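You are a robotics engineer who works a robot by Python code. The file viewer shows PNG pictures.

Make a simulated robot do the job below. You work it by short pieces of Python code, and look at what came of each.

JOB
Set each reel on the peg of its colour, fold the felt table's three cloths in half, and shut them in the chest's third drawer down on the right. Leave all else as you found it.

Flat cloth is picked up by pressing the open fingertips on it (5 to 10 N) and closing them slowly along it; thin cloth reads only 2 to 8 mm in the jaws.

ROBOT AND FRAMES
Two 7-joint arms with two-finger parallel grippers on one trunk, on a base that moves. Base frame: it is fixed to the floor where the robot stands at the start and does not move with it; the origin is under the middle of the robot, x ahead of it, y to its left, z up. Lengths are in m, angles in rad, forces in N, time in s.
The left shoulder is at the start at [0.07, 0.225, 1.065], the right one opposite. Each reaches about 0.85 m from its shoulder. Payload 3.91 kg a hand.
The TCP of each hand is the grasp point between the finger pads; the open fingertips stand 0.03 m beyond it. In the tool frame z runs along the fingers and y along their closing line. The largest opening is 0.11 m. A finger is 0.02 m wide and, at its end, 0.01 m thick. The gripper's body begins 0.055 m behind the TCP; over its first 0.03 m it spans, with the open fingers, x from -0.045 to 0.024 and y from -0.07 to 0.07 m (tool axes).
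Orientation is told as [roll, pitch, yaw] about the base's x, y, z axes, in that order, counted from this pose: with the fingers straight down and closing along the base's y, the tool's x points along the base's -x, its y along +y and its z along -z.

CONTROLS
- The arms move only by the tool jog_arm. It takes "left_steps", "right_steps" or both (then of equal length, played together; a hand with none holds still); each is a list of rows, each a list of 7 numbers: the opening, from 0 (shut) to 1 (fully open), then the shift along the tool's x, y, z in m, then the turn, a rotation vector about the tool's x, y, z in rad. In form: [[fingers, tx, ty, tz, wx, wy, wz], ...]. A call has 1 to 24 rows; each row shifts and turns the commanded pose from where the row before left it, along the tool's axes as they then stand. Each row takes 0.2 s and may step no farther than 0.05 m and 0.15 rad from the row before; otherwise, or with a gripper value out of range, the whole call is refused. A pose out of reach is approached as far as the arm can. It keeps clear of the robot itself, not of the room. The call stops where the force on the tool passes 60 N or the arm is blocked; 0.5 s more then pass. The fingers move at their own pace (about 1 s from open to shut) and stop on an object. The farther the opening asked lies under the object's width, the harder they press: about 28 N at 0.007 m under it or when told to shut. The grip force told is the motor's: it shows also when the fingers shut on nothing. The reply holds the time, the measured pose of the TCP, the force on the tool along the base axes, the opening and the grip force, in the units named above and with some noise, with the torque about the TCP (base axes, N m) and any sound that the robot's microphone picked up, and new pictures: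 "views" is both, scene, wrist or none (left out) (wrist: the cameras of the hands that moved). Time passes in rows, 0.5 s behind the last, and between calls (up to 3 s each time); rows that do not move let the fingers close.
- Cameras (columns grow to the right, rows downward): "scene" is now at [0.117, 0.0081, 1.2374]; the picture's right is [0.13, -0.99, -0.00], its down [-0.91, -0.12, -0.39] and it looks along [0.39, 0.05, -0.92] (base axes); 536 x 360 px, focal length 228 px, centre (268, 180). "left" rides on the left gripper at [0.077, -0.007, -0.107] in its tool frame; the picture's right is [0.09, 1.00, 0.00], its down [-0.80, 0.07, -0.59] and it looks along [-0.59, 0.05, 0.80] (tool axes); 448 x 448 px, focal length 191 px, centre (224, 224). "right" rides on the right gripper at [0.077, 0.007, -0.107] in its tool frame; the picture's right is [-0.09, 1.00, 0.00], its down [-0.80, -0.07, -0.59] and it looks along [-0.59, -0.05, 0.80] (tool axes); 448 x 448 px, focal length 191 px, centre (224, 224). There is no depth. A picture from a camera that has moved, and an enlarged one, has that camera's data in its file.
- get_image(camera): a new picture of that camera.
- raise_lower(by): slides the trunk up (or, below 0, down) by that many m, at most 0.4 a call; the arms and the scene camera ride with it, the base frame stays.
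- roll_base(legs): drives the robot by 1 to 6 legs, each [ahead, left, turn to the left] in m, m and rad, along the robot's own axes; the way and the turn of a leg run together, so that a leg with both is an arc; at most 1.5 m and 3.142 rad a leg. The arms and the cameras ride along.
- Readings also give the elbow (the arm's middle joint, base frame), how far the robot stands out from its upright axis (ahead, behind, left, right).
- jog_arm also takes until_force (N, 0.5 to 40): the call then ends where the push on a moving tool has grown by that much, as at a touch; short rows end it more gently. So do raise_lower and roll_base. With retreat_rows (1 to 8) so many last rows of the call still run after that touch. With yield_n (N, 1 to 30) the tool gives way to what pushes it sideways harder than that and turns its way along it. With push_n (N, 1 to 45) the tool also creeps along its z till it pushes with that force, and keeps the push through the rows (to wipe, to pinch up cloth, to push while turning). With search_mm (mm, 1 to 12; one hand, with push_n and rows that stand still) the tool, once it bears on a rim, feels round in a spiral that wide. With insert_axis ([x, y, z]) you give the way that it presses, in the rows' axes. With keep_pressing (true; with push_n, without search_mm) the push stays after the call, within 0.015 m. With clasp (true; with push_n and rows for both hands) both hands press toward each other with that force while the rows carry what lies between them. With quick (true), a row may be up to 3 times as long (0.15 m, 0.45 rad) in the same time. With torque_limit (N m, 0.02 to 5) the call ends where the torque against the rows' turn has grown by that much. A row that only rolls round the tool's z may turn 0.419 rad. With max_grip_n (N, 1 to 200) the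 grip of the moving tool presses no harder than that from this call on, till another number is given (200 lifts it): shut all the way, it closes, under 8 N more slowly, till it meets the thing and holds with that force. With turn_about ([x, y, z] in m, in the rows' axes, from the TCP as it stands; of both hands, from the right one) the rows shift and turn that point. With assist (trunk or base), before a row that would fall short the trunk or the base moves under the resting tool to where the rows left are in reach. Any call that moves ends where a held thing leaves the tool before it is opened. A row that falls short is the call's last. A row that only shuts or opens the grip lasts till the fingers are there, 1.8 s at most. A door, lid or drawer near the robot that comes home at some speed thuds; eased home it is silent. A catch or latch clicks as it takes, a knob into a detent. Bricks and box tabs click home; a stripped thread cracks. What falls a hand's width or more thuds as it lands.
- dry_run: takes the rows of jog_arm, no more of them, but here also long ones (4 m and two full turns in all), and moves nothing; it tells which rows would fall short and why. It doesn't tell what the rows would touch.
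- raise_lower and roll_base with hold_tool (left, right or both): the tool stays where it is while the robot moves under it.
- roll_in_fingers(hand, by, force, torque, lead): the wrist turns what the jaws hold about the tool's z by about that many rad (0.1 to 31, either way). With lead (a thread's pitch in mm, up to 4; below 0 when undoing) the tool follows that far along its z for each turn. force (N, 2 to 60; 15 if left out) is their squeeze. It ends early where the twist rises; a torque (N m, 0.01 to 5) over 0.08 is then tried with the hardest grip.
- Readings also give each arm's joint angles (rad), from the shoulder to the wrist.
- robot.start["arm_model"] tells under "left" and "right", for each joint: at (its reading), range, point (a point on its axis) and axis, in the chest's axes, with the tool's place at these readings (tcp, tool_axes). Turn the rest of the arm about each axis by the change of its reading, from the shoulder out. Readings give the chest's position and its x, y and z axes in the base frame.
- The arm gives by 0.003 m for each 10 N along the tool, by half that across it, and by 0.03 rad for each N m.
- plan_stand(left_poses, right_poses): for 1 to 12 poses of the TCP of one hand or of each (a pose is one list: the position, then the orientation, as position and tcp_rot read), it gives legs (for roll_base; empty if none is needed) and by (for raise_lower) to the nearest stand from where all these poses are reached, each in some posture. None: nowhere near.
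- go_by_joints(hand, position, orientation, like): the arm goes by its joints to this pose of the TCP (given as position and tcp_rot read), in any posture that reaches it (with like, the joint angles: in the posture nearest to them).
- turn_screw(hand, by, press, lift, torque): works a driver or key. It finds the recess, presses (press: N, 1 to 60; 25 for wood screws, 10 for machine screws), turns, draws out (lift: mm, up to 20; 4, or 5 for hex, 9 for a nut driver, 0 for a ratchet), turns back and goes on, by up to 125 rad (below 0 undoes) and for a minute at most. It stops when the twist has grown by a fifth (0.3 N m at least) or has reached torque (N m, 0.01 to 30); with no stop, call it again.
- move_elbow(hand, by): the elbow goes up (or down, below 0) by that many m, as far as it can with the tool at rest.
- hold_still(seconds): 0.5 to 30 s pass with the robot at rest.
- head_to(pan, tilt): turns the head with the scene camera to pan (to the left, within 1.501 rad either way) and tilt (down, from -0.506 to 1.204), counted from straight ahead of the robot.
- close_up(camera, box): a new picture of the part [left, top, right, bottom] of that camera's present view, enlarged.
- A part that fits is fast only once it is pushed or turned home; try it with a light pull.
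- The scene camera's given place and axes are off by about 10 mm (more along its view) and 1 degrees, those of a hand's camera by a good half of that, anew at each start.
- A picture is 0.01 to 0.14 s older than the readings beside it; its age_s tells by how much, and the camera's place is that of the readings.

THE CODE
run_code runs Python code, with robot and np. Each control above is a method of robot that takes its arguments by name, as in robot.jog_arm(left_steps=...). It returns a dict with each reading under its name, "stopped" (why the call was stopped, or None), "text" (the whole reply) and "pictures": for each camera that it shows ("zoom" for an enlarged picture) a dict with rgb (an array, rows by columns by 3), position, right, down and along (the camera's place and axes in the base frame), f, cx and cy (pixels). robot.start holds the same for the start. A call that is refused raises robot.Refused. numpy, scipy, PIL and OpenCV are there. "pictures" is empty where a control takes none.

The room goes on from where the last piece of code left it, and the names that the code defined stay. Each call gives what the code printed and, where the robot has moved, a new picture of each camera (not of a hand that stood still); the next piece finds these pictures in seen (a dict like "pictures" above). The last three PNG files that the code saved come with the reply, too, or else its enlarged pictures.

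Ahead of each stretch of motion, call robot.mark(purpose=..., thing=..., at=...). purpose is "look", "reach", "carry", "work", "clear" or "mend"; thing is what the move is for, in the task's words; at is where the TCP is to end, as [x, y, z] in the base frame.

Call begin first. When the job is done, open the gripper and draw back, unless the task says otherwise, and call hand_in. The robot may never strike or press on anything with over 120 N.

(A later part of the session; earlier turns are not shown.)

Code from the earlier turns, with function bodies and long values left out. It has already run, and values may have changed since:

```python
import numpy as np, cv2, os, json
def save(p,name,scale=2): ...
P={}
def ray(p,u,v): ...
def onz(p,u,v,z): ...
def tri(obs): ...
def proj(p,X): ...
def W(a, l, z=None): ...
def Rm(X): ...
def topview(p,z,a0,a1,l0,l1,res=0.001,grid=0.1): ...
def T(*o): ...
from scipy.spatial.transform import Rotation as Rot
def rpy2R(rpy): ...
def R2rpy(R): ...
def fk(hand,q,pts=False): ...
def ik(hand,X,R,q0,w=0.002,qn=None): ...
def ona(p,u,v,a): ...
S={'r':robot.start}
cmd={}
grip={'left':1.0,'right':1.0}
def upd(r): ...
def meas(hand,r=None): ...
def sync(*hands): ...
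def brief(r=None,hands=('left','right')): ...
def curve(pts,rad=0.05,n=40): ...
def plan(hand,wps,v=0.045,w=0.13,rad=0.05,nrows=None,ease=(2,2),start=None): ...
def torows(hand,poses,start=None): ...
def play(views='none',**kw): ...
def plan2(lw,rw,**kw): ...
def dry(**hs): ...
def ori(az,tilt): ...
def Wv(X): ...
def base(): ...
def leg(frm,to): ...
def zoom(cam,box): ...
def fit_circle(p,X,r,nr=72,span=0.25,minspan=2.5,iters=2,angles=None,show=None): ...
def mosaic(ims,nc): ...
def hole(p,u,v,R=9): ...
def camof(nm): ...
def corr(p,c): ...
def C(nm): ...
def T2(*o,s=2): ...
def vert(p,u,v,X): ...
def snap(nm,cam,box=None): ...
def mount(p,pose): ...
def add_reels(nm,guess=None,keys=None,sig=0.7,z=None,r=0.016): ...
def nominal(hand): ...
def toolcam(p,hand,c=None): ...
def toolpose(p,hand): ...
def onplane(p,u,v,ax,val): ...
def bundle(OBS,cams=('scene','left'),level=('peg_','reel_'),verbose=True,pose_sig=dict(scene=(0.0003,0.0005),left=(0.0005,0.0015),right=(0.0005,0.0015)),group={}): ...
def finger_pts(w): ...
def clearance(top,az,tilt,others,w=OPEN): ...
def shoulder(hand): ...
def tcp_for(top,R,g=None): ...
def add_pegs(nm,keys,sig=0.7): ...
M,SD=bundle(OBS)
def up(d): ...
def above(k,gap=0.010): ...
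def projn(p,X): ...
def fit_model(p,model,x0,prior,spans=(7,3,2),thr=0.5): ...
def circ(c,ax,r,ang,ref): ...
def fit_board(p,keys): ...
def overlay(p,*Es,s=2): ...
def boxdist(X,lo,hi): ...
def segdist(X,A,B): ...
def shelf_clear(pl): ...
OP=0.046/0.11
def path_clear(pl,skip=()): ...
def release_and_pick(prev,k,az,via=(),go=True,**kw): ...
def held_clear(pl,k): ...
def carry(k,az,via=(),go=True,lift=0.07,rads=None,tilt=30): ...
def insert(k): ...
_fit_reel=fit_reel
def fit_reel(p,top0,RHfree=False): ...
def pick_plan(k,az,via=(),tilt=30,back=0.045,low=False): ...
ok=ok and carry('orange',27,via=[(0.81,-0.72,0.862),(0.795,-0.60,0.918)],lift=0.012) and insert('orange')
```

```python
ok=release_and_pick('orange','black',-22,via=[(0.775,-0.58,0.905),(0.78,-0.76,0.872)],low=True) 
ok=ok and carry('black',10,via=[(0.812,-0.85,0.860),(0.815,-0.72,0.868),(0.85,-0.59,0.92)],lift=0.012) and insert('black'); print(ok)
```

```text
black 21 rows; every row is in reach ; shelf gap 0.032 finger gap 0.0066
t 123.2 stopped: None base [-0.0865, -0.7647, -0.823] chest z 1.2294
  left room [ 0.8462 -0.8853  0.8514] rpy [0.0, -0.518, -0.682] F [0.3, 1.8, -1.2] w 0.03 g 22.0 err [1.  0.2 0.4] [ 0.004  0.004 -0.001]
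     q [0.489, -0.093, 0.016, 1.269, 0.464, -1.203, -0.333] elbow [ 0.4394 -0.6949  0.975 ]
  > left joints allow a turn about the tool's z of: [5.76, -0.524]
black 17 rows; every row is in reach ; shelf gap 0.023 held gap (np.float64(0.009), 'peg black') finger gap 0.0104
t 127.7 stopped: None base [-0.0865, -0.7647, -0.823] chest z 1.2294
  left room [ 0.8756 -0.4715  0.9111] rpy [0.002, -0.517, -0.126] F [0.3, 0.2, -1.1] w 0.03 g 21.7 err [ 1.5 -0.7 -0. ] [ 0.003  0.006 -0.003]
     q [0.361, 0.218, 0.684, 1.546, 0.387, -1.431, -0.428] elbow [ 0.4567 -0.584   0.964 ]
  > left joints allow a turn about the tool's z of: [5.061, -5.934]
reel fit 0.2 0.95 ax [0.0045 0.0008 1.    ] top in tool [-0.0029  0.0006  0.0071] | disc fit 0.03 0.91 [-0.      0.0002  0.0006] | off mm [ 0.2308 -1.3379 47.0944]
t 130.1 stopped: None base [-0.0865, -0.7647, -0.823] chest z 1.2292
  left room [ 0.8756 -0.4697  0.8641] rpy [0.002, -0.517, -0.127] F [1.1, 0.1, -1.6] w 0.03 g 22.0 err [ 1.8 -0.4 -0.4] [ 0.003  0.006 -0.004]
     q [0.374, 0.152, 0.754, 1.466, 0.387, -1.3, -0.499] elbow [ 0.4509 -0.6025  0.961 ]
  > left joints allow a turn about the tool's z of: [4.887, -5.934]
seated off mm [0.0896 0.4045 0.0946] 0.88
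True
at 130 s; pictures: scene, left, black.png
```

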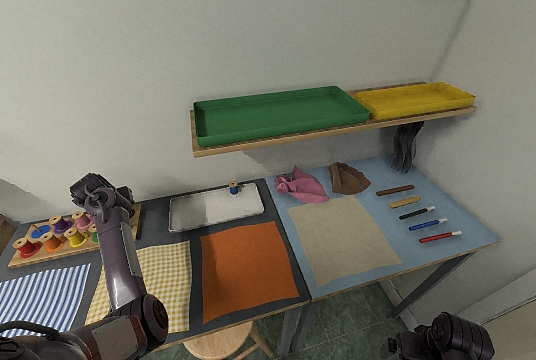

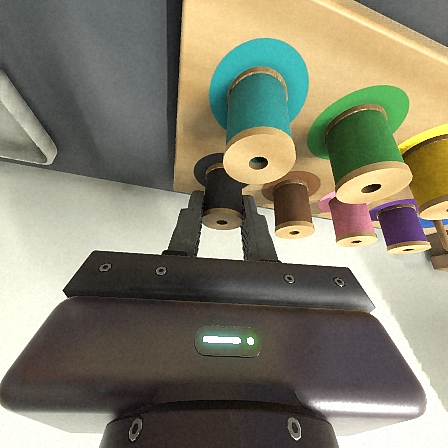

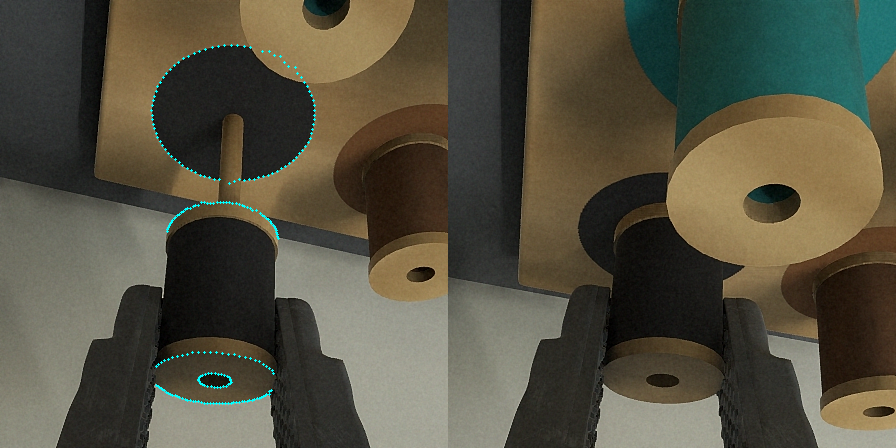

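```python
ok=release_and_pick('black','blue',-25,via=[(0.845,-0.58,0.905),(0.815,-0.72,0.868)],low=True) 
ok=ok and carry('blue',30,via=[(0.835,-0.80,0.858),(0.825,-0.70,0.868),(0.84,-0.58,0.925)],lift=0.008) and insert('blue'); print(ok)
```

```text
blue 17 rows; every row is in reach ; shelf gap 0.021 finger gap 0.006
t 136.1 stopped: None base [-0.0865, -0.7647, -0.823] chest z 1.2289
  left room [ 0.8914 -0.8403  0.8515] rpy [-0.002, -0.52, -0.733] F [-1.5, -1.5, 0.0] w 0.0295 g 21.5 err [ 1.4 -0.4  0.5] [ 0.001  0.004 -0.001]
     q [0.572, -0.077, 0.227, 1.176, 0.342, -1.18, -0.464] elbow [ 0.4621 -0.6974  0.988 ]
  > left joints allow a turn about the tool's z of: [5.585, -1.222]
blue 21 rows; every row is in reach ; shelf gap 0.021 held gap (np.float64(0.009), 'peg blue') finger gap 0.0311
t 141.3 stopped: None base [-0.0865, -0.7647, -0.823] chest z 1.229
  left room [ 0.8784 -0.2176  0.9107] rpy [0.0, -0.52, 0.227] F [0.9, -0.4, -0.2] w 0.0295 g 21.7 err [ 1.1 -0.5 -0.4] [-0.001  0.004  0.   ]
     q [0.55, 0.618, 1.031, 0.984, 0.379, -1.218, -0.524] elbow [ 0.5247 -0.4952  1.035 ]
  > left joints allow a turn about the tool's z of: [4.712, -6.109]
reel fit 0.21 0.95 ax [0.0017 0.0017 1.    ] top in tool [-0.0027  0.0005  0.0073] | disc fit 0.01 0.99 [-0.0005  0.0004  0.0006] | off mm [ 0.2995 -1.4368 46.3219]
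t 143.7 stopped: None base [-0.0865, -0.7647, -0.823] chest z 1.2291
  left room [ 0.8783 -0.2166  0.8655] rpy [0.0, -0.52, 0.227] F [0.6, -1.5, -2.0] w 0.0295 g 21.9 err [ 1.2 -0.9  0.2] [-0.001  0.004  0.   ]
     q [0.546, 0.604, 1.089, 0.887, 0.33, -1.1, -0.517] elbow [ 0.5234 -0.4977  1.032 ]
  > left joints allow a turn about the tool's z of: [4.712, -5.76]
seated off mm [ 0.1258 -0.3994  1.1338] 0.99
True
at 144 s; pictures: scene, left, blue.png
```

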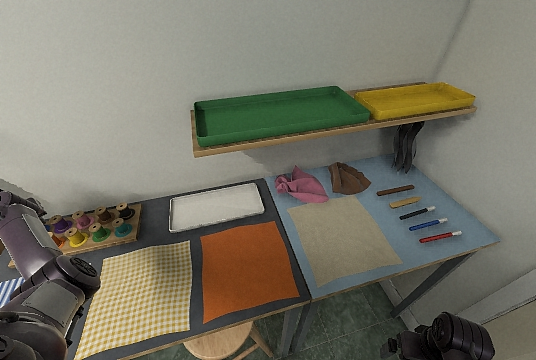

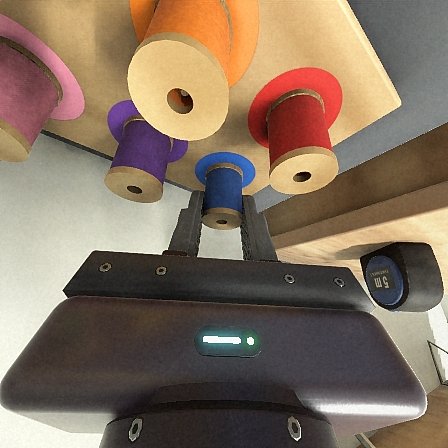

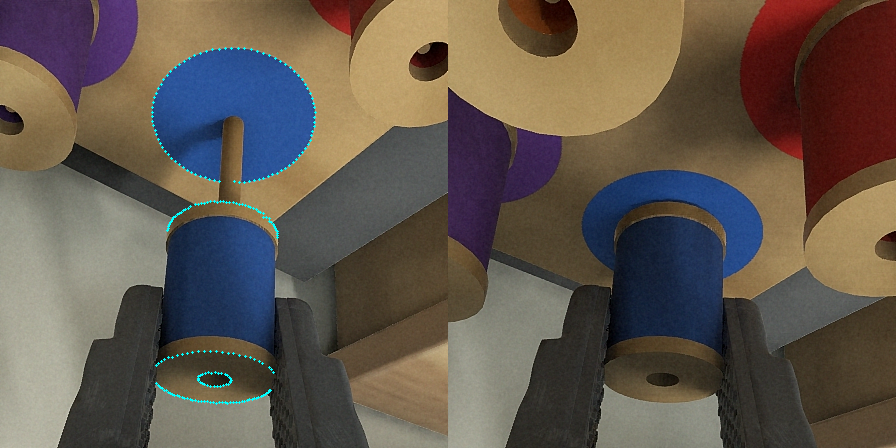

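```python
snap('z_cl5','scene',[70,205,310,365-5])
X0,Rc=cmd['left']
robot.mark(purpose='clear',thing='blue reel',at=list(W(0.63,-0.70,0.91)))
play(left=[(X0,Rc,OP)])
pl=plan('left',[(X0-Rc[:,2]*0.02+up(0.045),Rc,OP),(W(0.72,-0.42,0.925),ori(0,25),OP),(W(0.645,-0.76,0.90),ori(-55,8),OP)],rad=[0.025,0.08])
t=dry(left=pl); print(t,path_clear(pl),shelf_clear(pl))
if 'every row' in t:
    r=play(left=pl); brief()
ZT=0.7988
save(topview(C('z_cl5'),ZT,0.44,0.80,-1.0,-0.38,0.0006,0.05),'a.png',1)
snap('z_pegs6','scene',[0,185,150,285]); save(P['z_pegs6'],'b.png',1.5)
```

```text
every row is in reach 0.006 0.04
t 150.3 stopped: None base [-0.0865, -0.7647, -0.823] chest z 1.2292
  left room [ 0.6456 -0.7602  0.9008] rpy [0.0, -0.136, -1.255] F [1.9, 1.0, 0.7] w 0.0456 g 0.2 err [ 0.5 -0.3  0.8] [0.003 0.001 0.002]
     q [-0.988, 2.314, 0.579, 2.047, -0.819, 0.03, 2.208] elbow [ 0.585  -0.5008  1.332 ]
  right room [ 0.2795 -1.1534  0.7652] rpy [0.0, 0.005, -0.822] F [0.5, -1.7, 1.0] w 0.1099 g 0.0 err [ 0.   0.  -0.5] [ 0.001  0.001 -0.   ]
     q [-0.415, -0.106, 0.222, 2.077, -0.073, -1.649, -0.175] elbow [ 0.0156 -0.906   0.948 ]
  > left joints allow a turn about the tool's z of: [5.236, -0.873]
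at 150 s; pictures: scene, left, a.png, b.png
```

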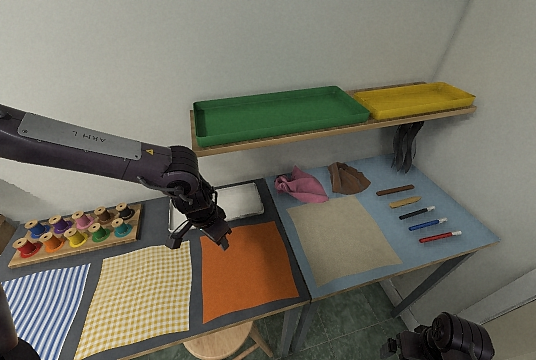

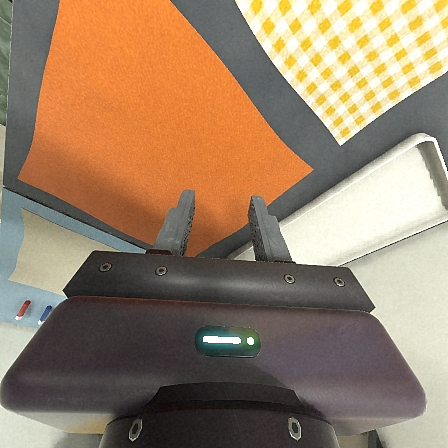

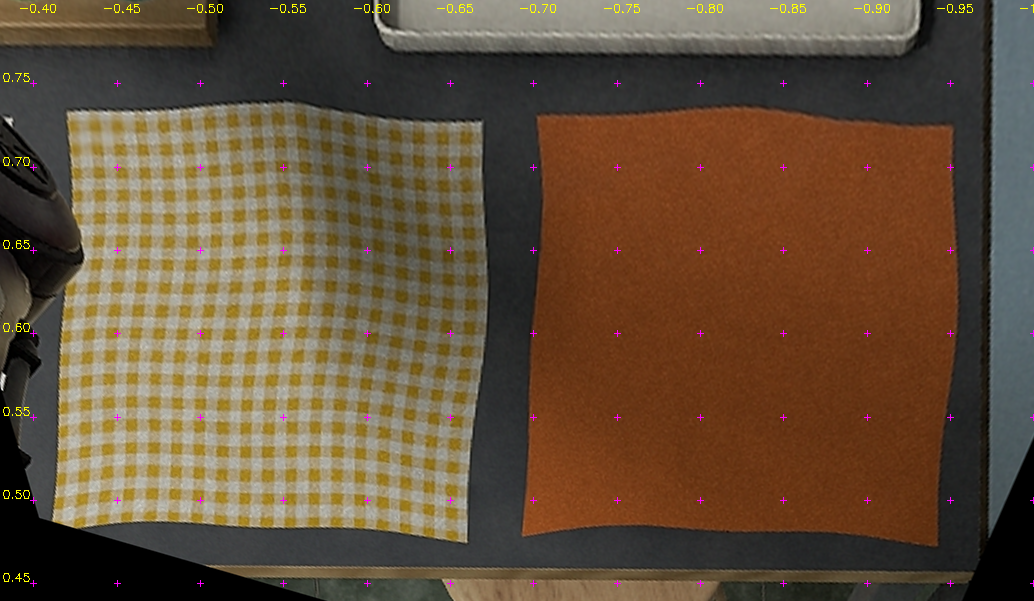

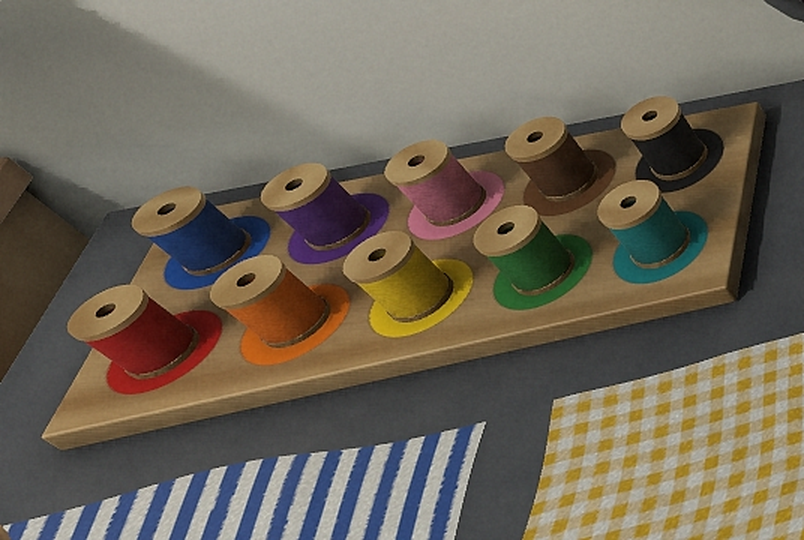

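```python
robot.mark(purpose='reach',thing='orange cloth',at=list(W(0.602,-0.727,0.85)))
r=upd(robot.raise_lower(by=0.135)); sync()
lg=leg(base(),(0.08,-0.822,0)); r=upd(robot.roll_base(legs=[lg])); sync(); brief(); print(base())
r=upd(robot.head_to(pan=0.0,tilt=0.92)); P['s6']=r['pictures']['scene']; save(P['s6'],'a.png')
```

```text
t 154.5 stopped: None base [-0.1602, -0.8036, -0.294] chest z 1.3639
  left room [ 0.5226 -0.5725  1.0352] rpy [-0.002, -0.138, -0.73] F [0.4, 1.0, -1.6] w 0.0456 g 0.0 err [0. 0. 0.] [0. 0. 0.]
     q [-0.988, 2.314, 0.579, 2.047, -0.817, 0.03, 2.208] elbow [ 0.3385 -0.3786  1.466 ]
  right room [ 0.4036 -1.0959  0.8999] rpy [0.0, 0.005, -0.295] F [0.5, 0.2, -0.2] w 0.1099 g 0.2 err [0. 0. 0.] [0. 0. 0.]
     q [-0.415, -0.108, 0.223, 2.077, -0.077, -1.651, -0.173] elbow [ 0.0508 -1.0145  1.083 ]
[ 0.0817 -0.8153  0.155 ]
at 156 s; pictures: scene, right, left, a.png
```

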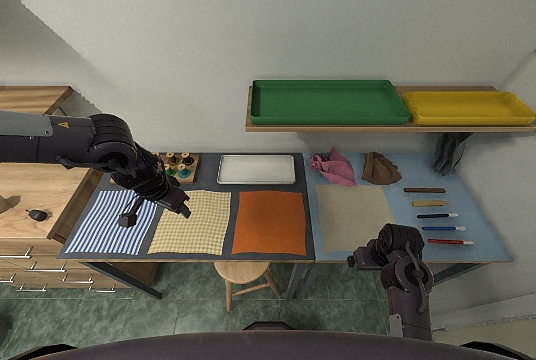

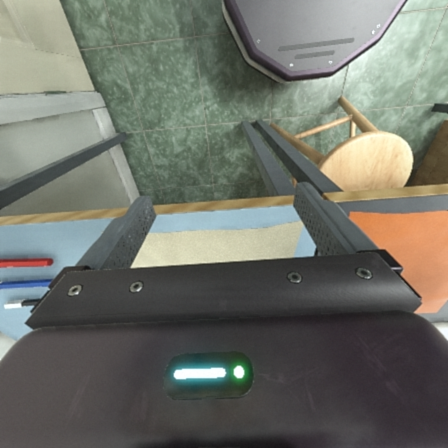

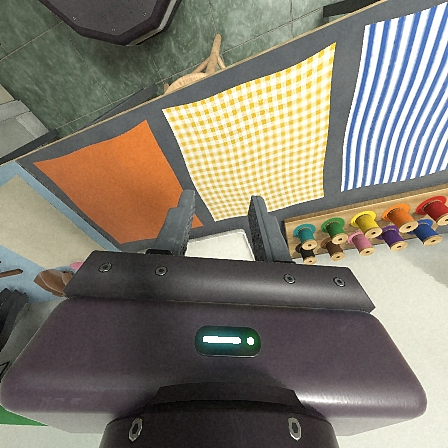

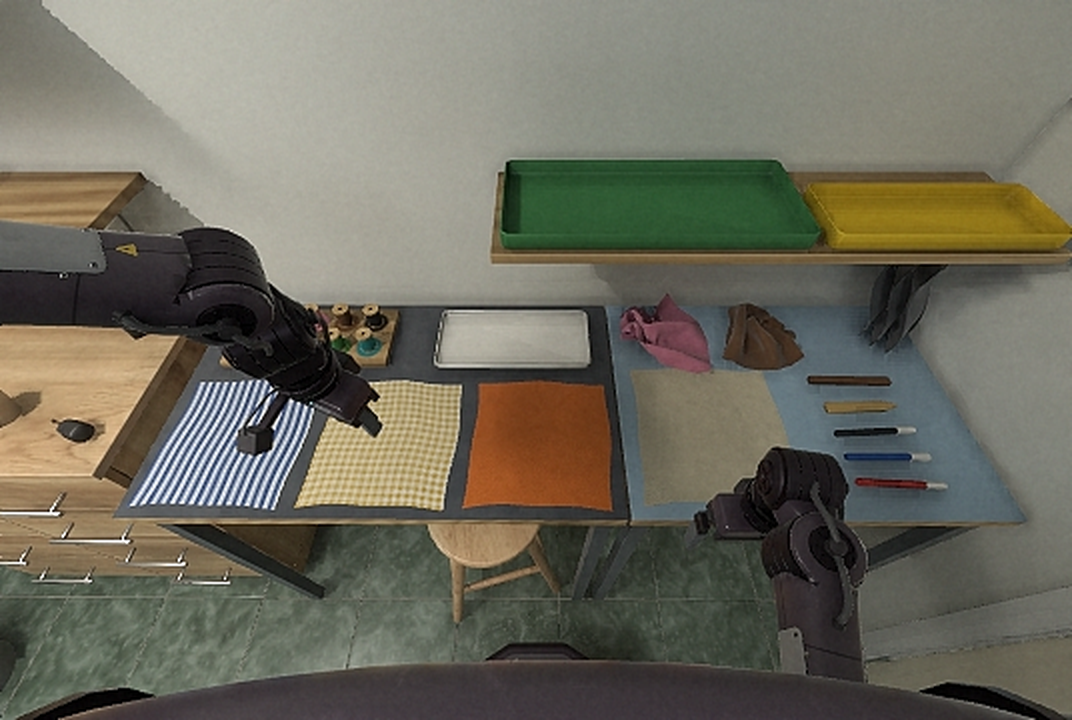

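```python
LAX=W(0,1,0); AAX=W(1,0,0)
def hori(hand,rot=0,lean=0):
    az=(-90 if hand=='left' else 90)+rot
    ax=Rot.from_euler('z',np.radians(rot)).apply(LAX)
    return Rot.from_rotvec(-np.radians(lean)*ax).as_matrix()@ori(az,0)
def tip(hand,c,rot,half,da=0,h=0,lean=0,g=None,z0=None):
    """TCP pose with the fingertips' middle at cloth centre c + da ahead, +-half to the side, h over the table"""
    R=hori(hand,rot,lean); t=np.radians(rot); s=half if hand=='left' else -half
    p=W(c[0]+da*np.cos(t)-s*np.sin(t),c[1]+da*np.sin(t)+s*np.cos(t),(ZT if z0 is None else z0)+h)
    return (p-0.03*R[:,2],R,g)
cO=(0.603,-0.824); rot=-1.7; HALF=0.095; WO=0.05/0.11
def both(f): return [f(h) for h in ('left','right')]
lw=[tip('left',cO,rot,HALF,0,0.06,0,WO),tip('left',cO,rot,HALF,0,0.006,0,WO)]
rw=[tip('right',cO,rot,HALF,0,0.06,0,WO),tip('right',cO,rot,HALF,0,0.006,0,WO)]
pl=plan2(lw,rw,rad=0.04,ease=(2,3)); print(len(pl['left']),dry(**pl))
```

```text
16 left hand would fall short: row 5, 6, 7, 8, 9, 10, 11, 12, 13, 14, 15, 16 (row 5: joint 1, 2 at its end (1 is at the shoulder); short by 0.011 m and 0.052 rad; another posture of the arm reaches the last pose; with assist the robot looks for a place from which the rows are in reach)
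at 156 s; pictures: scene
```

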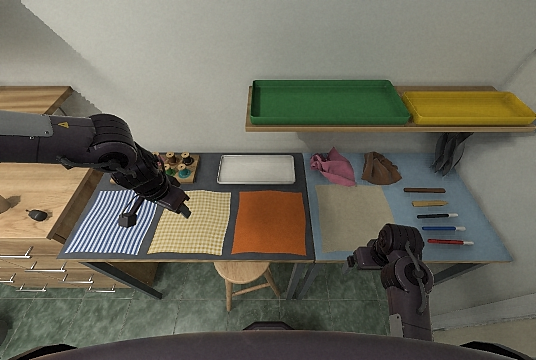

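```python
def chest(r=None):
    r=r or S['r']; return np.array(r['chest position']),np.array(r['chest axes']).T
def ikw(hand,X,R,q0,**kw):
    c,A=chest(); return ik(hand,A.T@(X-c),A.T@R,np.array(q0,float),**kw)
def fkw(hand,q):
    c,A=chest(); X,R,pts=fk(hand,q,True); return c+A@X,A@R,[c+A@p for p in pts]
qa=np.array(S['r']['left_joint angles'])
Xe,Re,_=tip('left',cO,rot,HALF+0.03,-0.03,0.12)
for q0 in ([0.3,0.1,-0.4,1.6,0,-1.7,1.4],[0.4,0.5,-0.7,1.6,-0.4,-1.5,1.4],[0.6,0.8,-0.9,1.6,-0.8,-1.2,1.6]):
    qb,e=ikw('left',Xe,Re,q0); print(qb,e,'elbow',Rm(fkw('left',qb)[2][3]))
    print(np.array([np.r_[Rm(fkw('left',qa+(qb-qa)*t)[0]),Rm(fkw('left',qa+(qb-qa)*t)[2][5])] for t in np.linspace(0,1,7)]))
```

```text
[ 0.2756 -0.2481  0.1215  1.4842 -1.035  -1.8884 -0.641 ] 8.116405995664632e-05 elbow [ 0.252  -0.6623  1.0889]
[[ 0.519  -0.5725  1.0364  0.4953 -0.5613  1.2246]
 [ 0.5937 -0.4195  1.0922  0.5013 -0.4423  1.2567]
 [ 0.5751 -0.2889  1.0923  0.4725 -0.3581  1.2365]
 [ 0.5265 -0.2492  1.0208  0.4521 -0.3392  1.1707]
 [ 0.5099 -0.3262  0.9282  0.4704 -0.3989  1.0993]
 [ 0.5383 -0.4946  0.8894  0.5245 -0.5283  1.0759]
 [ 0.5767 -0.6982  0.9488  0.5765 -0.6982  1.1388]]
[ 0.2868 -0.2623  0.1467  1.4705 -1.0942 -1.9013 -0.6006] 9.936781878164798e-05 elbow [ 0.2548 -0.666   1.0909]
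[[ 0.519  -0.5725  1.0364  0.4953 -0.5613  1.2246]
 [ 0.5938 -0.4172  1.0937  0.5017 -0.4412  1.2581]
 [ 0.5733 -0.2852  1.094   0.4723 -0.3558  1.2386]
 [ 0.5231 -0.2458  1.0212  0.4512 -0.3362  1.1721]
 [ 0.5065 -0.3244  0.9275  0.4696 -0.3961  1.0996]
 [ 0.5364 -0.4942  0.8887  0.5243 -0.5267  1.0755]
 [ 0.5767 -0.6982  0.9488  0.5765 -0.6983  1.1388]]
[ 1.1431  0.4724 -1.4258  1.3751 -1.4361 -0.36    0.8204] 7.323648897687157e-05 elbow [ 0.406  -0.4719  1.2518]
[[ 0.519  -0.5725  1.0364  0.4953 -0.5613  1.2246]
 [ 0.5329 -0.4002  1.0637  0.4906 -0.4191  1.248 ]
 [ 0.491  -0.3272  1.0267  0.4554 -0.3427  1.2127]
 [ 0.4729 -0.3697  0.9522  0.451  -0.3555  1.1404]
 [ 0.4957 -0.488   0.9037  0.4915 -0.4454  1.0888]
 [ 0.5331 -0.6152  0.9067  0.5442 -0.5742  1.0919]
 [ 0.5766 -0.6982  0.9488  0.5766 -0.6981  1.1388]]
at 156 s; pictures: none, as the robot has not moved
```

```python
Xe,Re,_=tip('left',cO,rot,HALF+0.02,-0.02,0.13)
for q0 in ([0.3,0.1,-0.4,1.6,0,-1.7,-1.3],[0.5,0.4,-0.7,1.6,-0.4,-1.4,-0.8],[0.6,0.6,-0.9,1.6,-0.6,-1.2,-0.5]):
    qb,e=ikw('left',Xe,Re,q0); print(qb,e,'elbow',Rm(fkw('left',qb)[2][3]))
    print(np.array([np.r_[Rm(fkw('left',qa+(qb-qa)*t)[0]),Rm(fkw('left',qa+(qb-qa)*t)[2][5])] for t in np.linspace(0,1,7)]))
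```

```text
[ 0.2471 -0.0599 -0.2692  1.5685  0.0328 -1.8226 -1.3573] 7.1690076186175325e-06 elbow [ 0.2454 -0.6143  1.0786]
[[ 0.519  -0.5725  1.0364  0.4953 -0.5613  1.2246]
 [ 0.6062 -0.4453  1.0849  0.5021 -0.4519  1.2436]
 [ 0.614  -0.3222  1.095   0.4818 -0.3781  1.2195]
 [ 0.5812 -0.2685  1.0398  0.4702 -0.3655  1.1597]
 [ 0.5614 -0.3265  0.953   0.4914 -0.4249  1.0996]
 [ 0.5737 -0.4903  0.9071  0.5412 -0.548   1.0852]
 [ 0.5864 -0.7085  0.9588  0.5863 -0.7085  1.1488]]
[ 0.2428 -0.1203 -0.1497  1.5577 -0.3198 -1.829  -1.1165] 3.031956808666342e-05 elbow [ 0.2443 -0.63    1.0799]
[[ 0.519  -0.5725  1.0364  0.4953 -0.5613  1.2246]
 [ 0.6005 -0.4383  1.085   0.5011 -0.4495  1.2465]
 [ 0.6009 -0.3152  1.0898  0.4783 -0.3739  1.2226]
 [ 0.5655 -0.268   1.0293  0.4648 -0.3607  1.1611]
 [ 0.5489 -0.3326  0.9426  0.486  -0.421   1.0986]
 [ 0.5668 -0.4972  0.9018  0.538  -0.546   1.0832]
 [ 0.5864 -0.7085  0.9588  0.5862 -0.7085  1.1488]]
[ 1.194   0.4334 -1.4614  1.3378 -1.4361 -0.3189  0.8338] 0.00010646204439806457 elbow [ 0.4153 -0.4829  1.2625]
[[ 0.519  -0.5725  1.0364  0.4953 -0.5613  1.2246]
 [ 0.5334 -0.3979  1.0645  0.491  -0.4158  1.2488]
 [ 0.4917 -0.327   1.0252  0.4558 -0.3391  1.2114]
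 [ 0.477  -0.3758  0.9495  0.4545 -0.3555  1.1371]
 [ 0.5033 -0.5003  0.904   0.4995 -0.451   1.0875]
 [ 0.5417 -0.6292  0.912   0.5543 -0.5838  1.0961]
 [ 0.5864 -0.7085  0.9588  0.5863 -0.7083  1.1488]]
at 156 s; pictures: none, as the robot has not moved
```

```python
qb,e=ikw('left',Xe,Re,[0.3,0.1,-0.4,1.6,0,-1.7,-1.3])
robot.mark(purpose='reach',thing='orange cloth',at=list(lw[-1][0]))
r=upd(robot.go_by_joints(hand='left',position=[float(x) for x in Xe],orientation=[float(x) for x in R2rpy(Re)],like=[float(x) for x in qb])); sync('left'); brief()
pl=plan2(lw,rw,rad=0.04,ease=(2,3)); t=dry(**pl); print(len(pl['left']),t)
if 'every row' in t and S['r']['left_joint angles'][1]<1:
    r=play(**pl); brief()
    snap('z_a','scene',[205,150,335,270]); save(P['z_a'],'a.png',2)
```

```text
t 161.6 stopped: None base [-0.1602, -0.8036, -0.294] chest z 1.3636
  left room [ 0.5865 -0.7084  0.9591] rpy [-0.002, 0.004, -1.897] F [0.5, -0.4, 0.8] w 0.0456 g 0.1 err [0. 0. 0.] [0. 0. 0.]
     q [0.241, -0.063, -0.257, 1.58, -0.007, -1.829, -1.33] elbow [ 0.2427 -0.616   1.078 ]
  right room [ 0.4029 -1.0971  0.9   ] rpy [0.002, 0.004, -0.295] F [0.5, -1.2, -0.9] w 0.1099 g 0.0 err [-1.1 -0.9  0.1] [ 0.002 -0.002 -0.   ]
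     q [-0.415, -0.108, 0.223, 2.079, -0.077, -1.653, -0.173] elbow [ 0.0505 -1.0135  1.083 ]
16 every row is in reach
t 166.4 stopped: None base [-0.1602, -0.8036, -0.294] chest z 1.3643
  left room [ 0.6062 -0.7295  0.8338] rpy [-0.002, -0.005, -1.899] F [1.8, 0.2, -0.6] w 0.0485 g 0.0 err [ 0.2 -0.5 -1. ] [-0.004  0.004 -0.002]
     q [0.311, -0.093, -0.276, 1.133, -0.017, -1.454, -1.293] elbow [ 0.2624 -0.6256  1.087 ]
  right room [ 0.5986 -0.9192  0.8365] rpy [0.0, 0.0, 1.246] F [0.9, -2.4, -0.2] w 0.0511 g 0.0 err [-1.6  0.3  1.7] [0.    0.    0.002]
     q [0.291, -0.038, -0.244, 1.183, -0.312, -1.468, -0.988] elbow [ 0.2571 -1.0256  1.083 ]
  > left joints allow a turn about the tool's z of: [4.189, -0.524]
  > right joints allow a turn about the tool's z of: [1.571, -4.189]
at 166 s; pictures: scene, right, left, a.png
```

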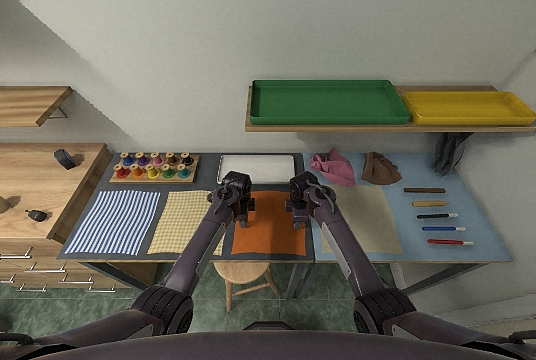

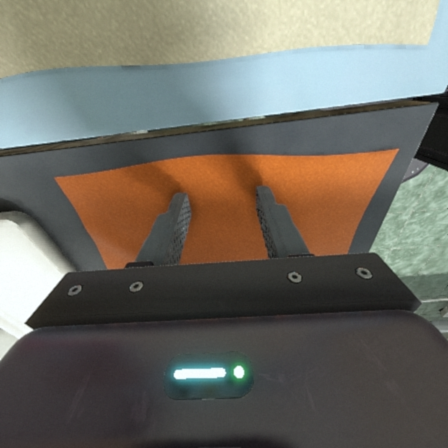

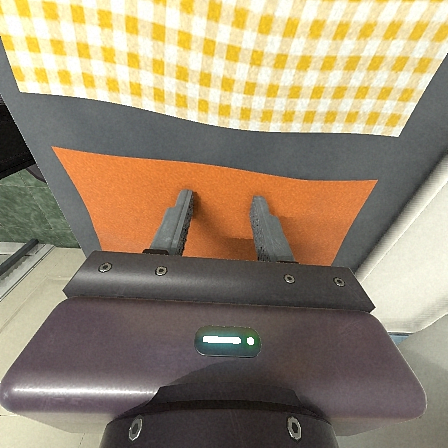

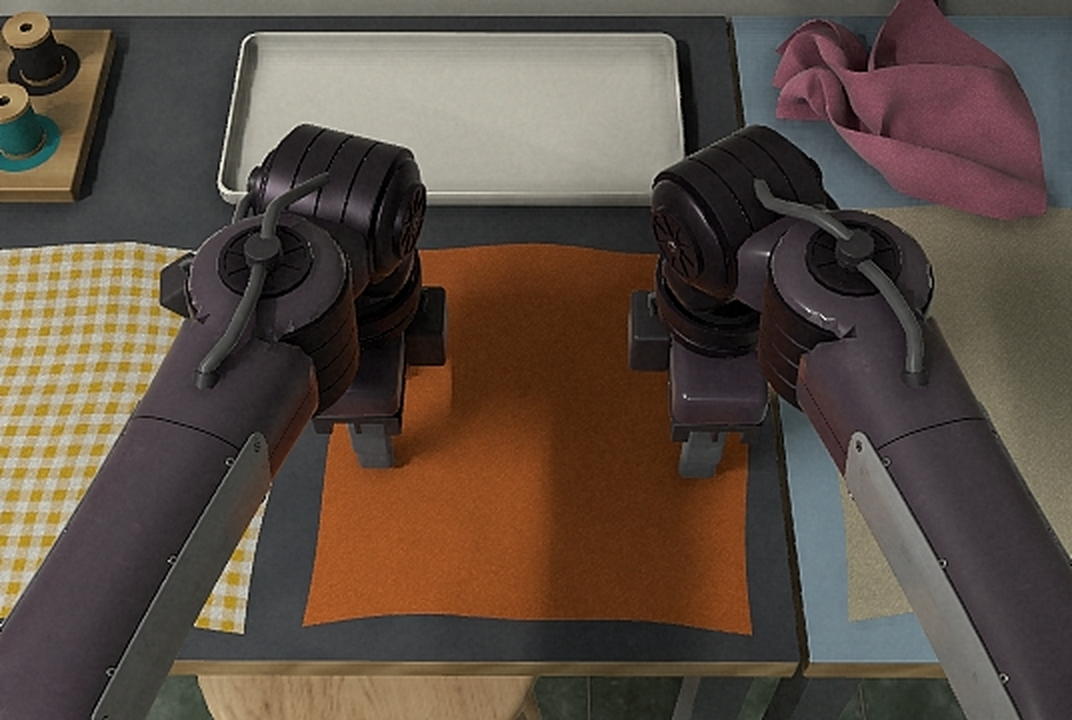

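```python
def pinch(w0,n=8,hold=5,steps=7,hands=('left','right')):
    rows=[[w0,0,0,0,0,0,0]]*hold+[[float(g),0,0,0,0,0,0] for g in np.linspace(w0,0,steps+1)[1:]]+[[0,0,0,0,0,0,0]]
    r=upd(robot.jog_arm(push_n=n,views='none',**{h+'_steps':rows for h in hands}))
    for h in hands: grip[h]=0.
    brief(); sync(*hands); return r
robot.mark(purpose='work',thing='orange cloth',at=list(tip('left',cO,rot,HALF,0,0)[0]))
r=pinch(WO)
snap('z_a','scene',[205,150,335,270]); snap('z_b','left',[40,110,400,290]); snap('z_c','right',[40,110,400,290])
save(P['z_a'],'a.png',2); save(mosaic([P['z_b']['rgb'],P['z_c']['rgb']],1),'b.png',2)
```

```text
t 170.4 stopped: stopped in row 11 (left hand): the held thing left the tool; the commanded pose is now the measured one base [-0.1602, -0.8036, -0.294] chest z 1.3641
  left room [ 0.6063 -0.7302  0.8314] rpy [0.0, -0.005, -1.899] F [1.2, 0.9, 0.0] w 0.0048 g 0.6 err [ 0.1 -1.3 -3.4] [-0.005  0.002 -0.002]
     q [0.314, -0.094, -0.276, 1.121, -0.023, -1.445, -1.29] elbow [ 0.2633 -0.6253  1.087 ]
  right room [ 0.5995 -0.9189  0.8311] rpy [0.003, -0.002, 1.248] F [-1.6, -0.4, 3.9] w 0.006 g 1.9 err [-0.7  0.3 -3.7] [0.003 0.002 0.004]
     q [0.302, -0.04, -0.244, 1.155, -0.312, -1.452, -0.988] elbow [ 0.26   -1.0248  1.084 ]
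  > left joints allow a turn about the tool's z of: [4.189, -0.524]
  > right joints allow a turn about the tool's z of: [1.396, -4.189]
  > stopped in row 11 (left hand): the held thing left the tool; the commanded pose is now the measured one
at 170 s; pictures: scene, right, left, a.png, b.png
```

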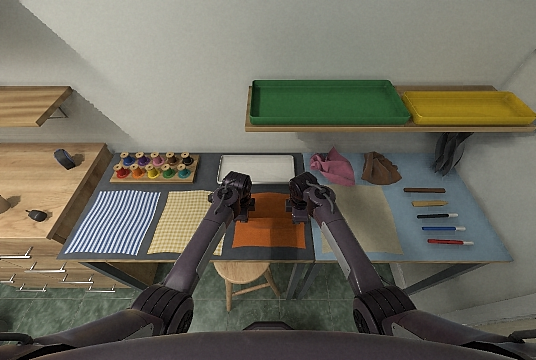

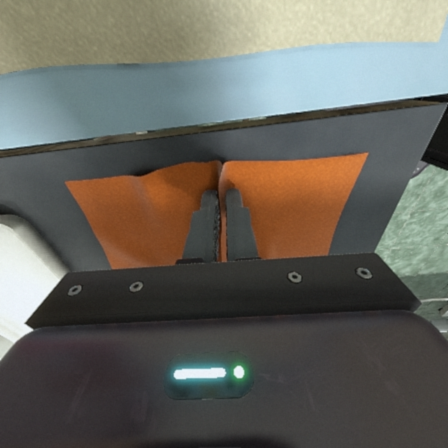

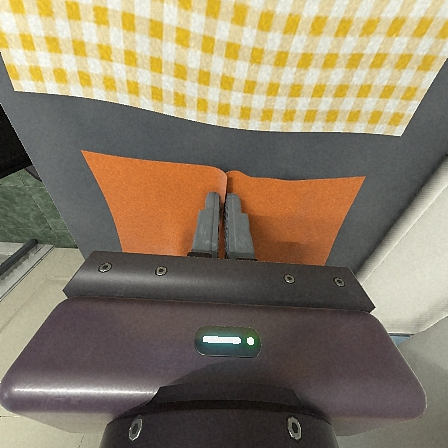

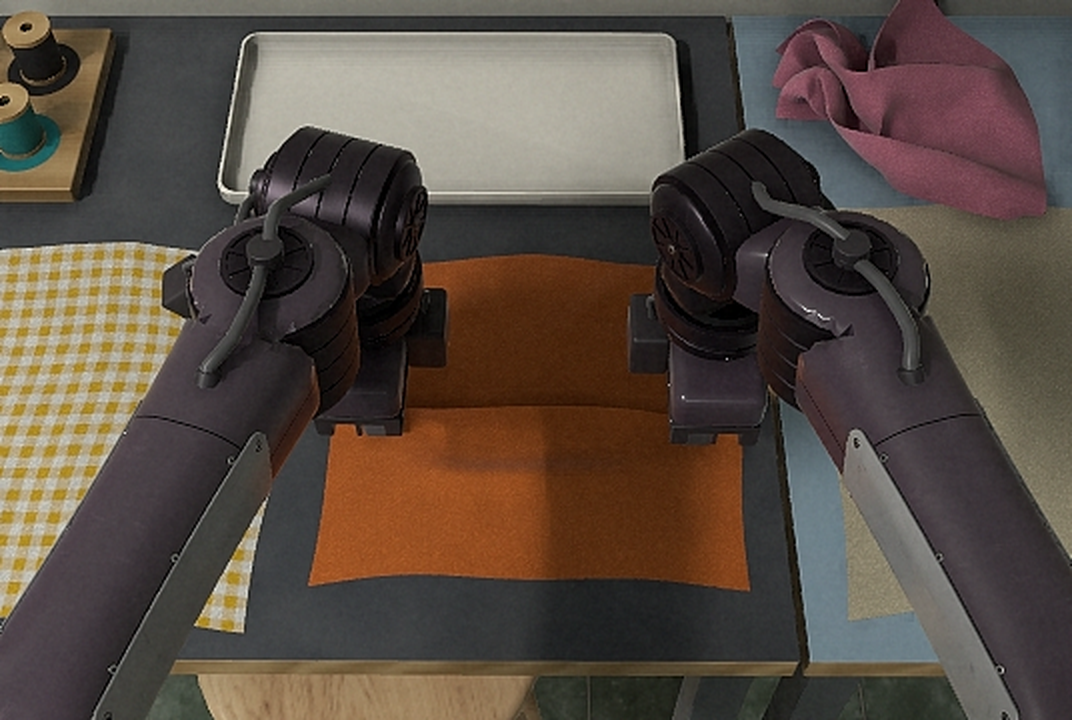

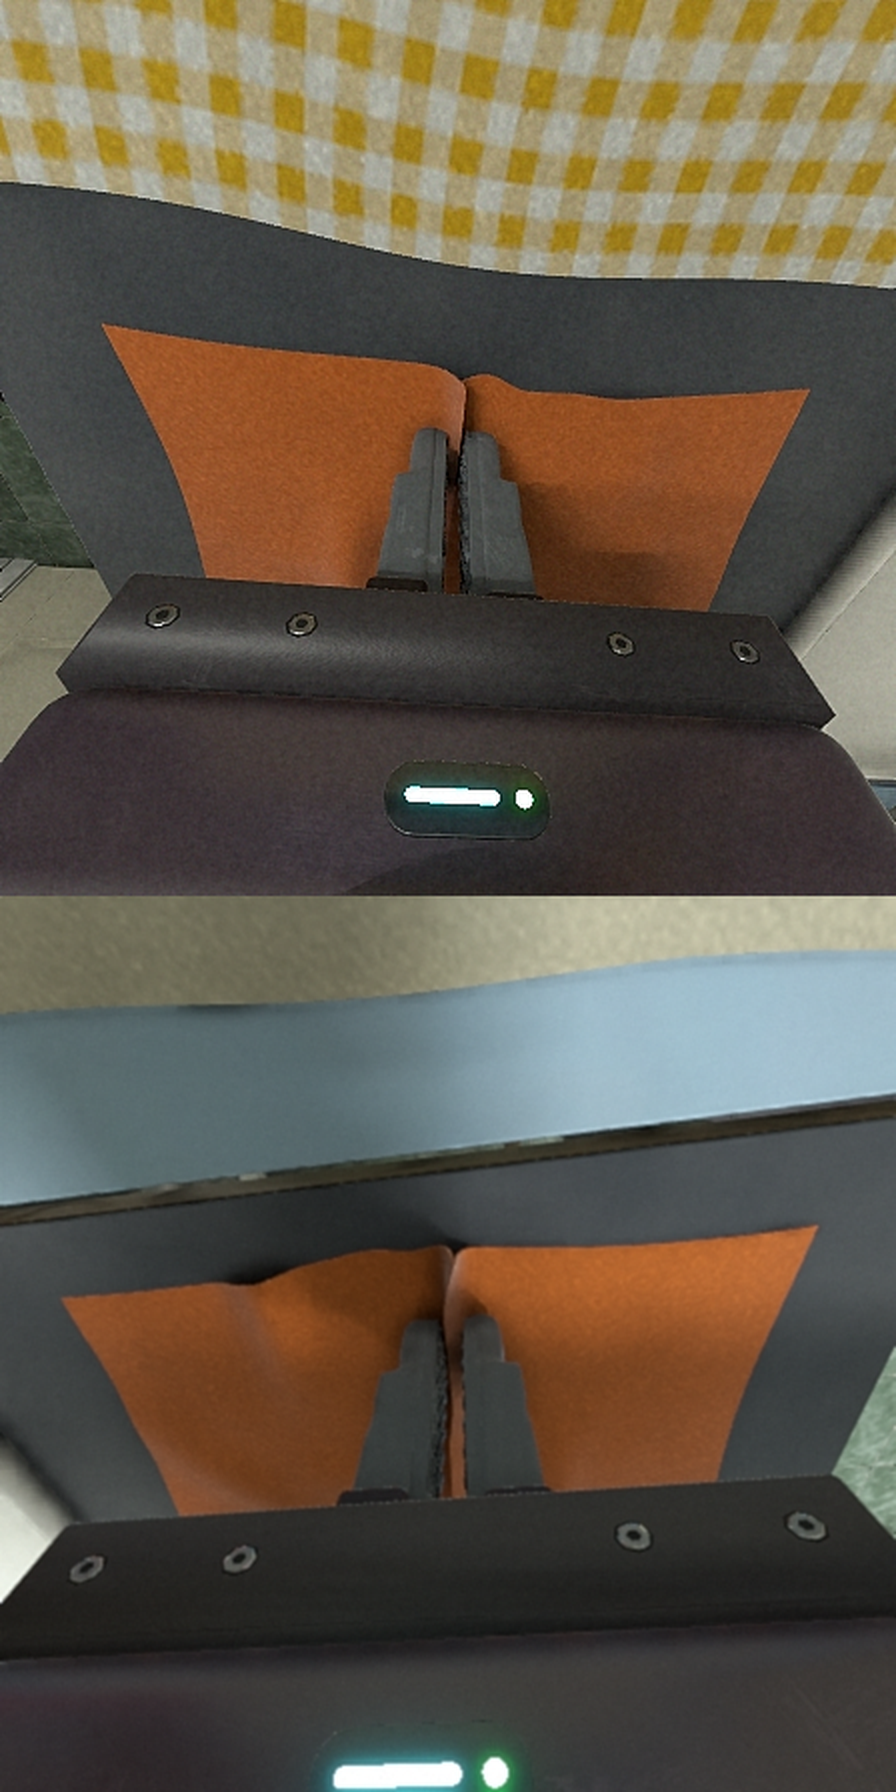

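```python
p=C('z_b'); print('left corners',Rm(onz(p,102/2,324/2,ZT)),Rm(onz(p,810/2,389/2,ZT)))
p=C('z_c'); print('right corners (uncal.)',Rm(onz(p,61/2,(1298-896)/2,ZT)),Rm(onz(p,818/2,(1226-896)/2,ZT)))
r=upd(robot.jog_arm(left_steps=[[0,0,0,0,0,0,0]]*2,right_steps=[[0,0,0,0,0,0,0]]*2,views='none')); brief()
```

```text
left corners [ 0.5011 -0.6944  0.7988] [ 0.7179 -0.7001  0.7988]
right corners (uncal.) [ 0.7204 -0.9497  0.7988] [ 0.4921 -0.945   0.7988]
t 171.4 stopped: None base [-0.1602, -0.8036, -0.294] chest z 1.3643
  left room [ 0.6059 -0.7299  0.8313] rpy [-0.002, -0.005, -1.899] F [1.6, 0.8, 0.4] w 0.0022 g 28.5 err [-0.3  0.4 -0.1] [ 0.001  0.002 -0.   ]
     q [0.314, -0.094, -0.274, 1.121, -0.023, -1.445, -1.292] elbow [ 0.2633 -0.6253  1.087 ]
  right room [ 0.5991 -0.919   0.8312] rpy [0.003, -0.002, 1.248] F [-1.4, -0.2, 3.2] w 0.0022 g 27.9 err [-0.4  0.   0.1] [0. 0. 0.]
     q [0.302, -0.04, -0.246, 1.155, -0.312, -1.452, -0.988] elbow [ 0.26   -1.0248  1.084 ]
  > left joints allow a turn about the tool's z of: [4.189, -0.524]
  > right joints allow a turn about the tool's z of: [1.396, -4.189]
at 171 s; pictures: scene, right
```

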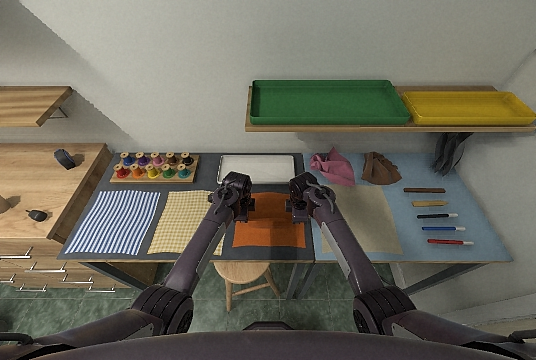

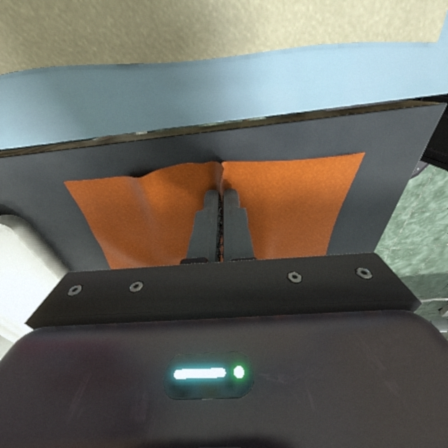

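```python
def bi(c,rot,half,steps,z0=None,**kw):
    """steps: (da,h,lean,g)"""
    return plan2([tip('left',c,rot,half,*s,z0=z0) for s in steps],[tip('right',c,rot,half,*s,z0=z0) for s in steps],**kw)
pl=bi(cO,rot,HALF,[(0.0,0.06,3,0),(0.04,0.13,14,0)],v=0.025,rad=0.03)
t=dry(**pl); print(len(pl['left']),t)
if 'every row' in t:
    robot.mark(purpose='work',thing='orange cloth',at=list(pl['left'][-1][0]))
    r=play(**pl); brief()
    snap('z_a','scene',[205,140,335,270]); snap('z_b','left',[74,40,374,290]); snap('z_c','right',[74,40,374,290])
    save(P['z_a'],'a.png',2); save(mosaic([P['z_b']['rgb'],P['z_c']['rgb']],2),'b.png',1.3)
```

```text
8 every row is in reach
t 173.5 stopped: None base [-0.1603, -0.8036, -0.294] chest z 1.3643
  left room [ 0.6385 -0.7297  0.9571] rpy [0.243, -0.002, -1.901] F [0.2, -0.8, -2.2] w 0.0022 g 28.1 err [ 0.1  0.3 -0.8] [-0.001  0.002 -0.004]
     q [0.284, -0.023, -0.34, 1.522, -0.028, -1.564, -1.232] elbow [ 0.2553 -0.6058  1.082 ]
  right room [ 0.6329 -0.9204  0.9572] rpy [-0.243, -0.004, 1.248] F [-0.5, -0.5, -0.7] w 0.0022 g 28.0 err [-0.1 -0.4 -0.7] [0.004 0.    0.004]
     q [0.269, -0.003, -0.26, 1.55, -0.346, -1.573, -0.939] elbow [ 0.2508 -1.0359  1.08  ]
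  > left joints allow a turn about the tool's z of: [4.363, -2.269]
  > right joints allow a turn about the tool's z of: [3.491, -3.142]
at 174 s; pictures: scene, right, left, a.png, b.png
```

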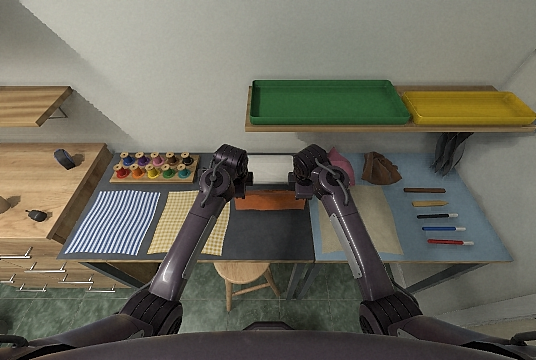

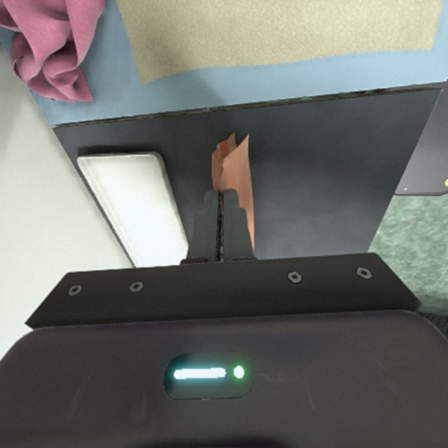

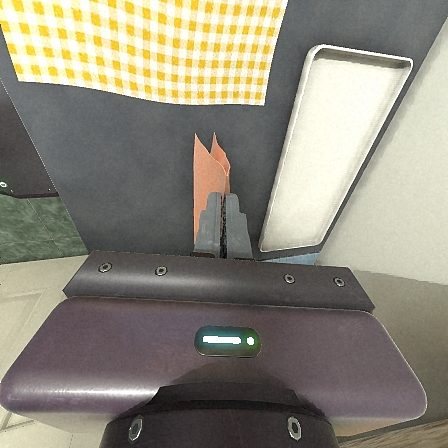

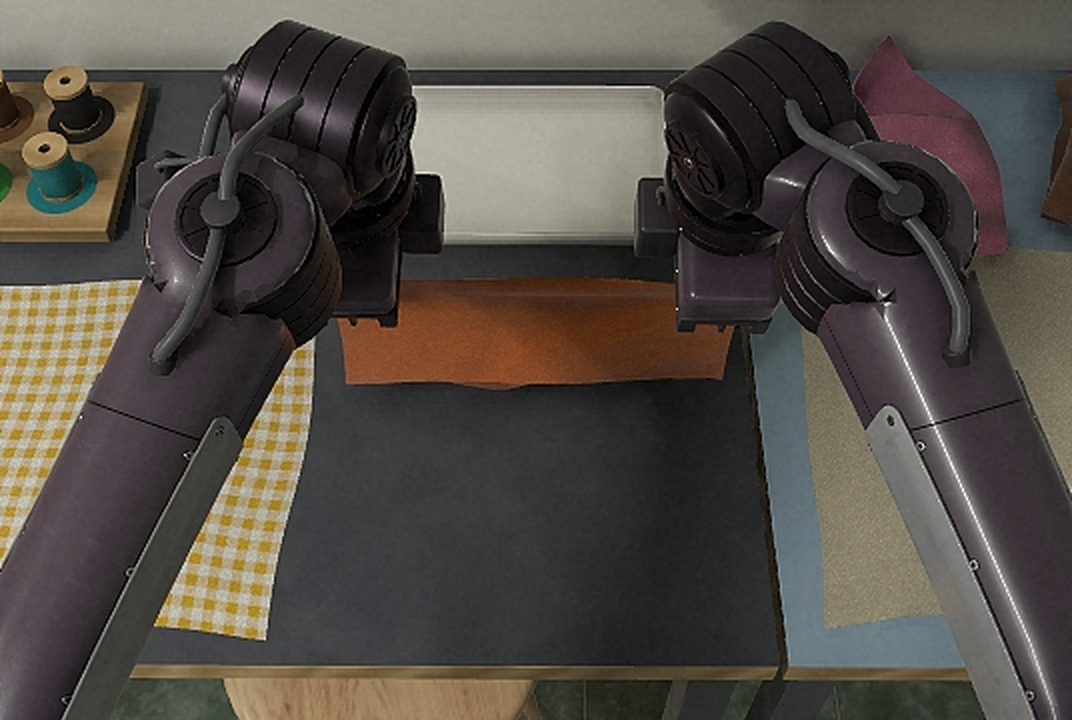

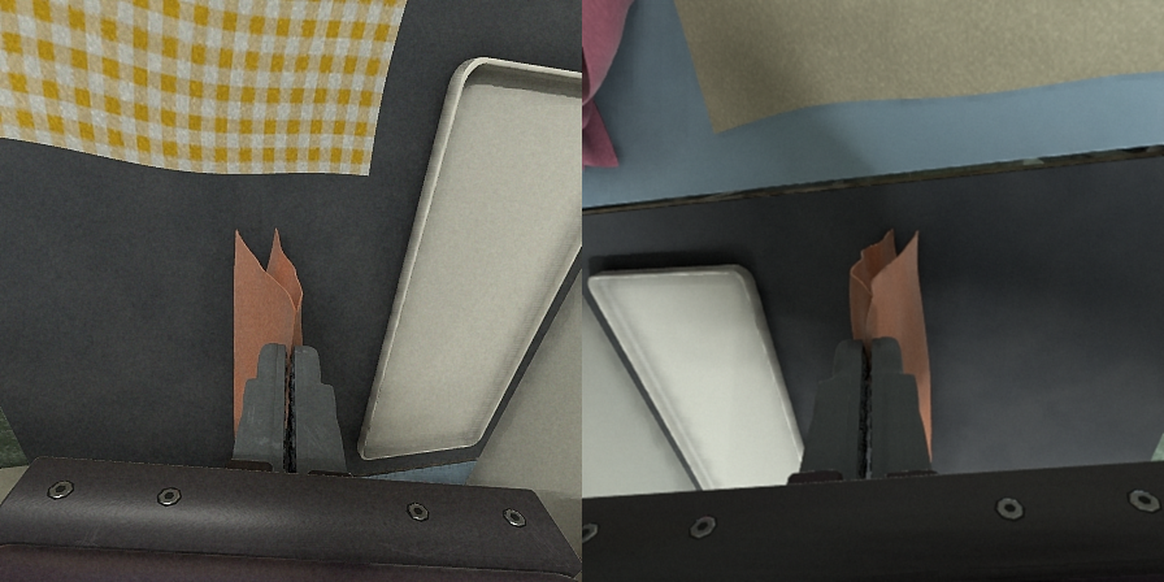

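```python
def onl(p,u,v,l):
    o,d=ray(p,u,v); o=Rm(o); d=Rm(d); return o+d*(l-o[1])/d[1]
print('hanging corners',onl(C('z_b'),236/1.3,229/1.3,-0.70),onl(C('z_b'),276/1.3,228/1.3,-0.70))
ZF=0.8005
LAY=[(0.028,0.098,18,0),(-0.02,0.06,27,0),(-0.06,0.028,36,0),(-0.087,0.016,40,0)]
pl=bi(cO,rot,HALF,LAY,z0=ZF,v=0.016,rad=0.03)
t=dry(**pl); print(len(pl['left']),t)
if 'every row' in t:
    robot.mark(purpose='work',thing='orange cloth',at=list(pl['left'][-1][0]))
    r=play(**pl); brief()
    snap('z_a','scene',[205,160,335,280]); snap('z_b','left',[74,60,374,310]); snap('z_c','right',[74,60,374,310])
    save(P['z_a'],'a.png',2); save(mosaic([P['z_b']['rgb'],P['z_c']['rgb']],2),'b.png',1.3)
```

```text
hanging corners [ 0.6378 -0.7     0.815 ] [ 0.664  -0.7     0.8106]
14 every row is in reach
t 178.1 stopped: None base [-0.1603, -0.8036, -0.294] chest z 1.3647
  left room [ 0.4991 -0.7257  0.8385] rpy [0.696, 0.002, -1.901] F [0.9, 0.6, -1.8] w 0.0022 g 27.1 err [-0.4  0.3 -1. ] [ 0.003  0.001 -0.004]
     q [-0.091, 0.428, -0.915, 1.71, 0.567, -0.805, -1.108] elbow [ 0.1391 -0.4824  1.085 ]
  right room [ 0.4935 -0.9163  0.8385] rpy [-0.703, 0.003, 1.246] F [-0.1, -1.0, 0.1] w 0.0022 g 28.5 err [-0.6 -0.3 -1. ] [-0.004 -0.004  0.002]
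     q [0.169, 0.586, -1.276, 1.712, 0.641, -0.932, -0.773] elbow [ 0.2023 -1.1919  1.109 ]
  > left joints allow a turn about the tool's z of: [4.363, -1.745]
  > right joints allow a turn about the tool's z of: [2.793, -4.538]
at 178 s; pictures: scene, right, left, a.png, b.png
```

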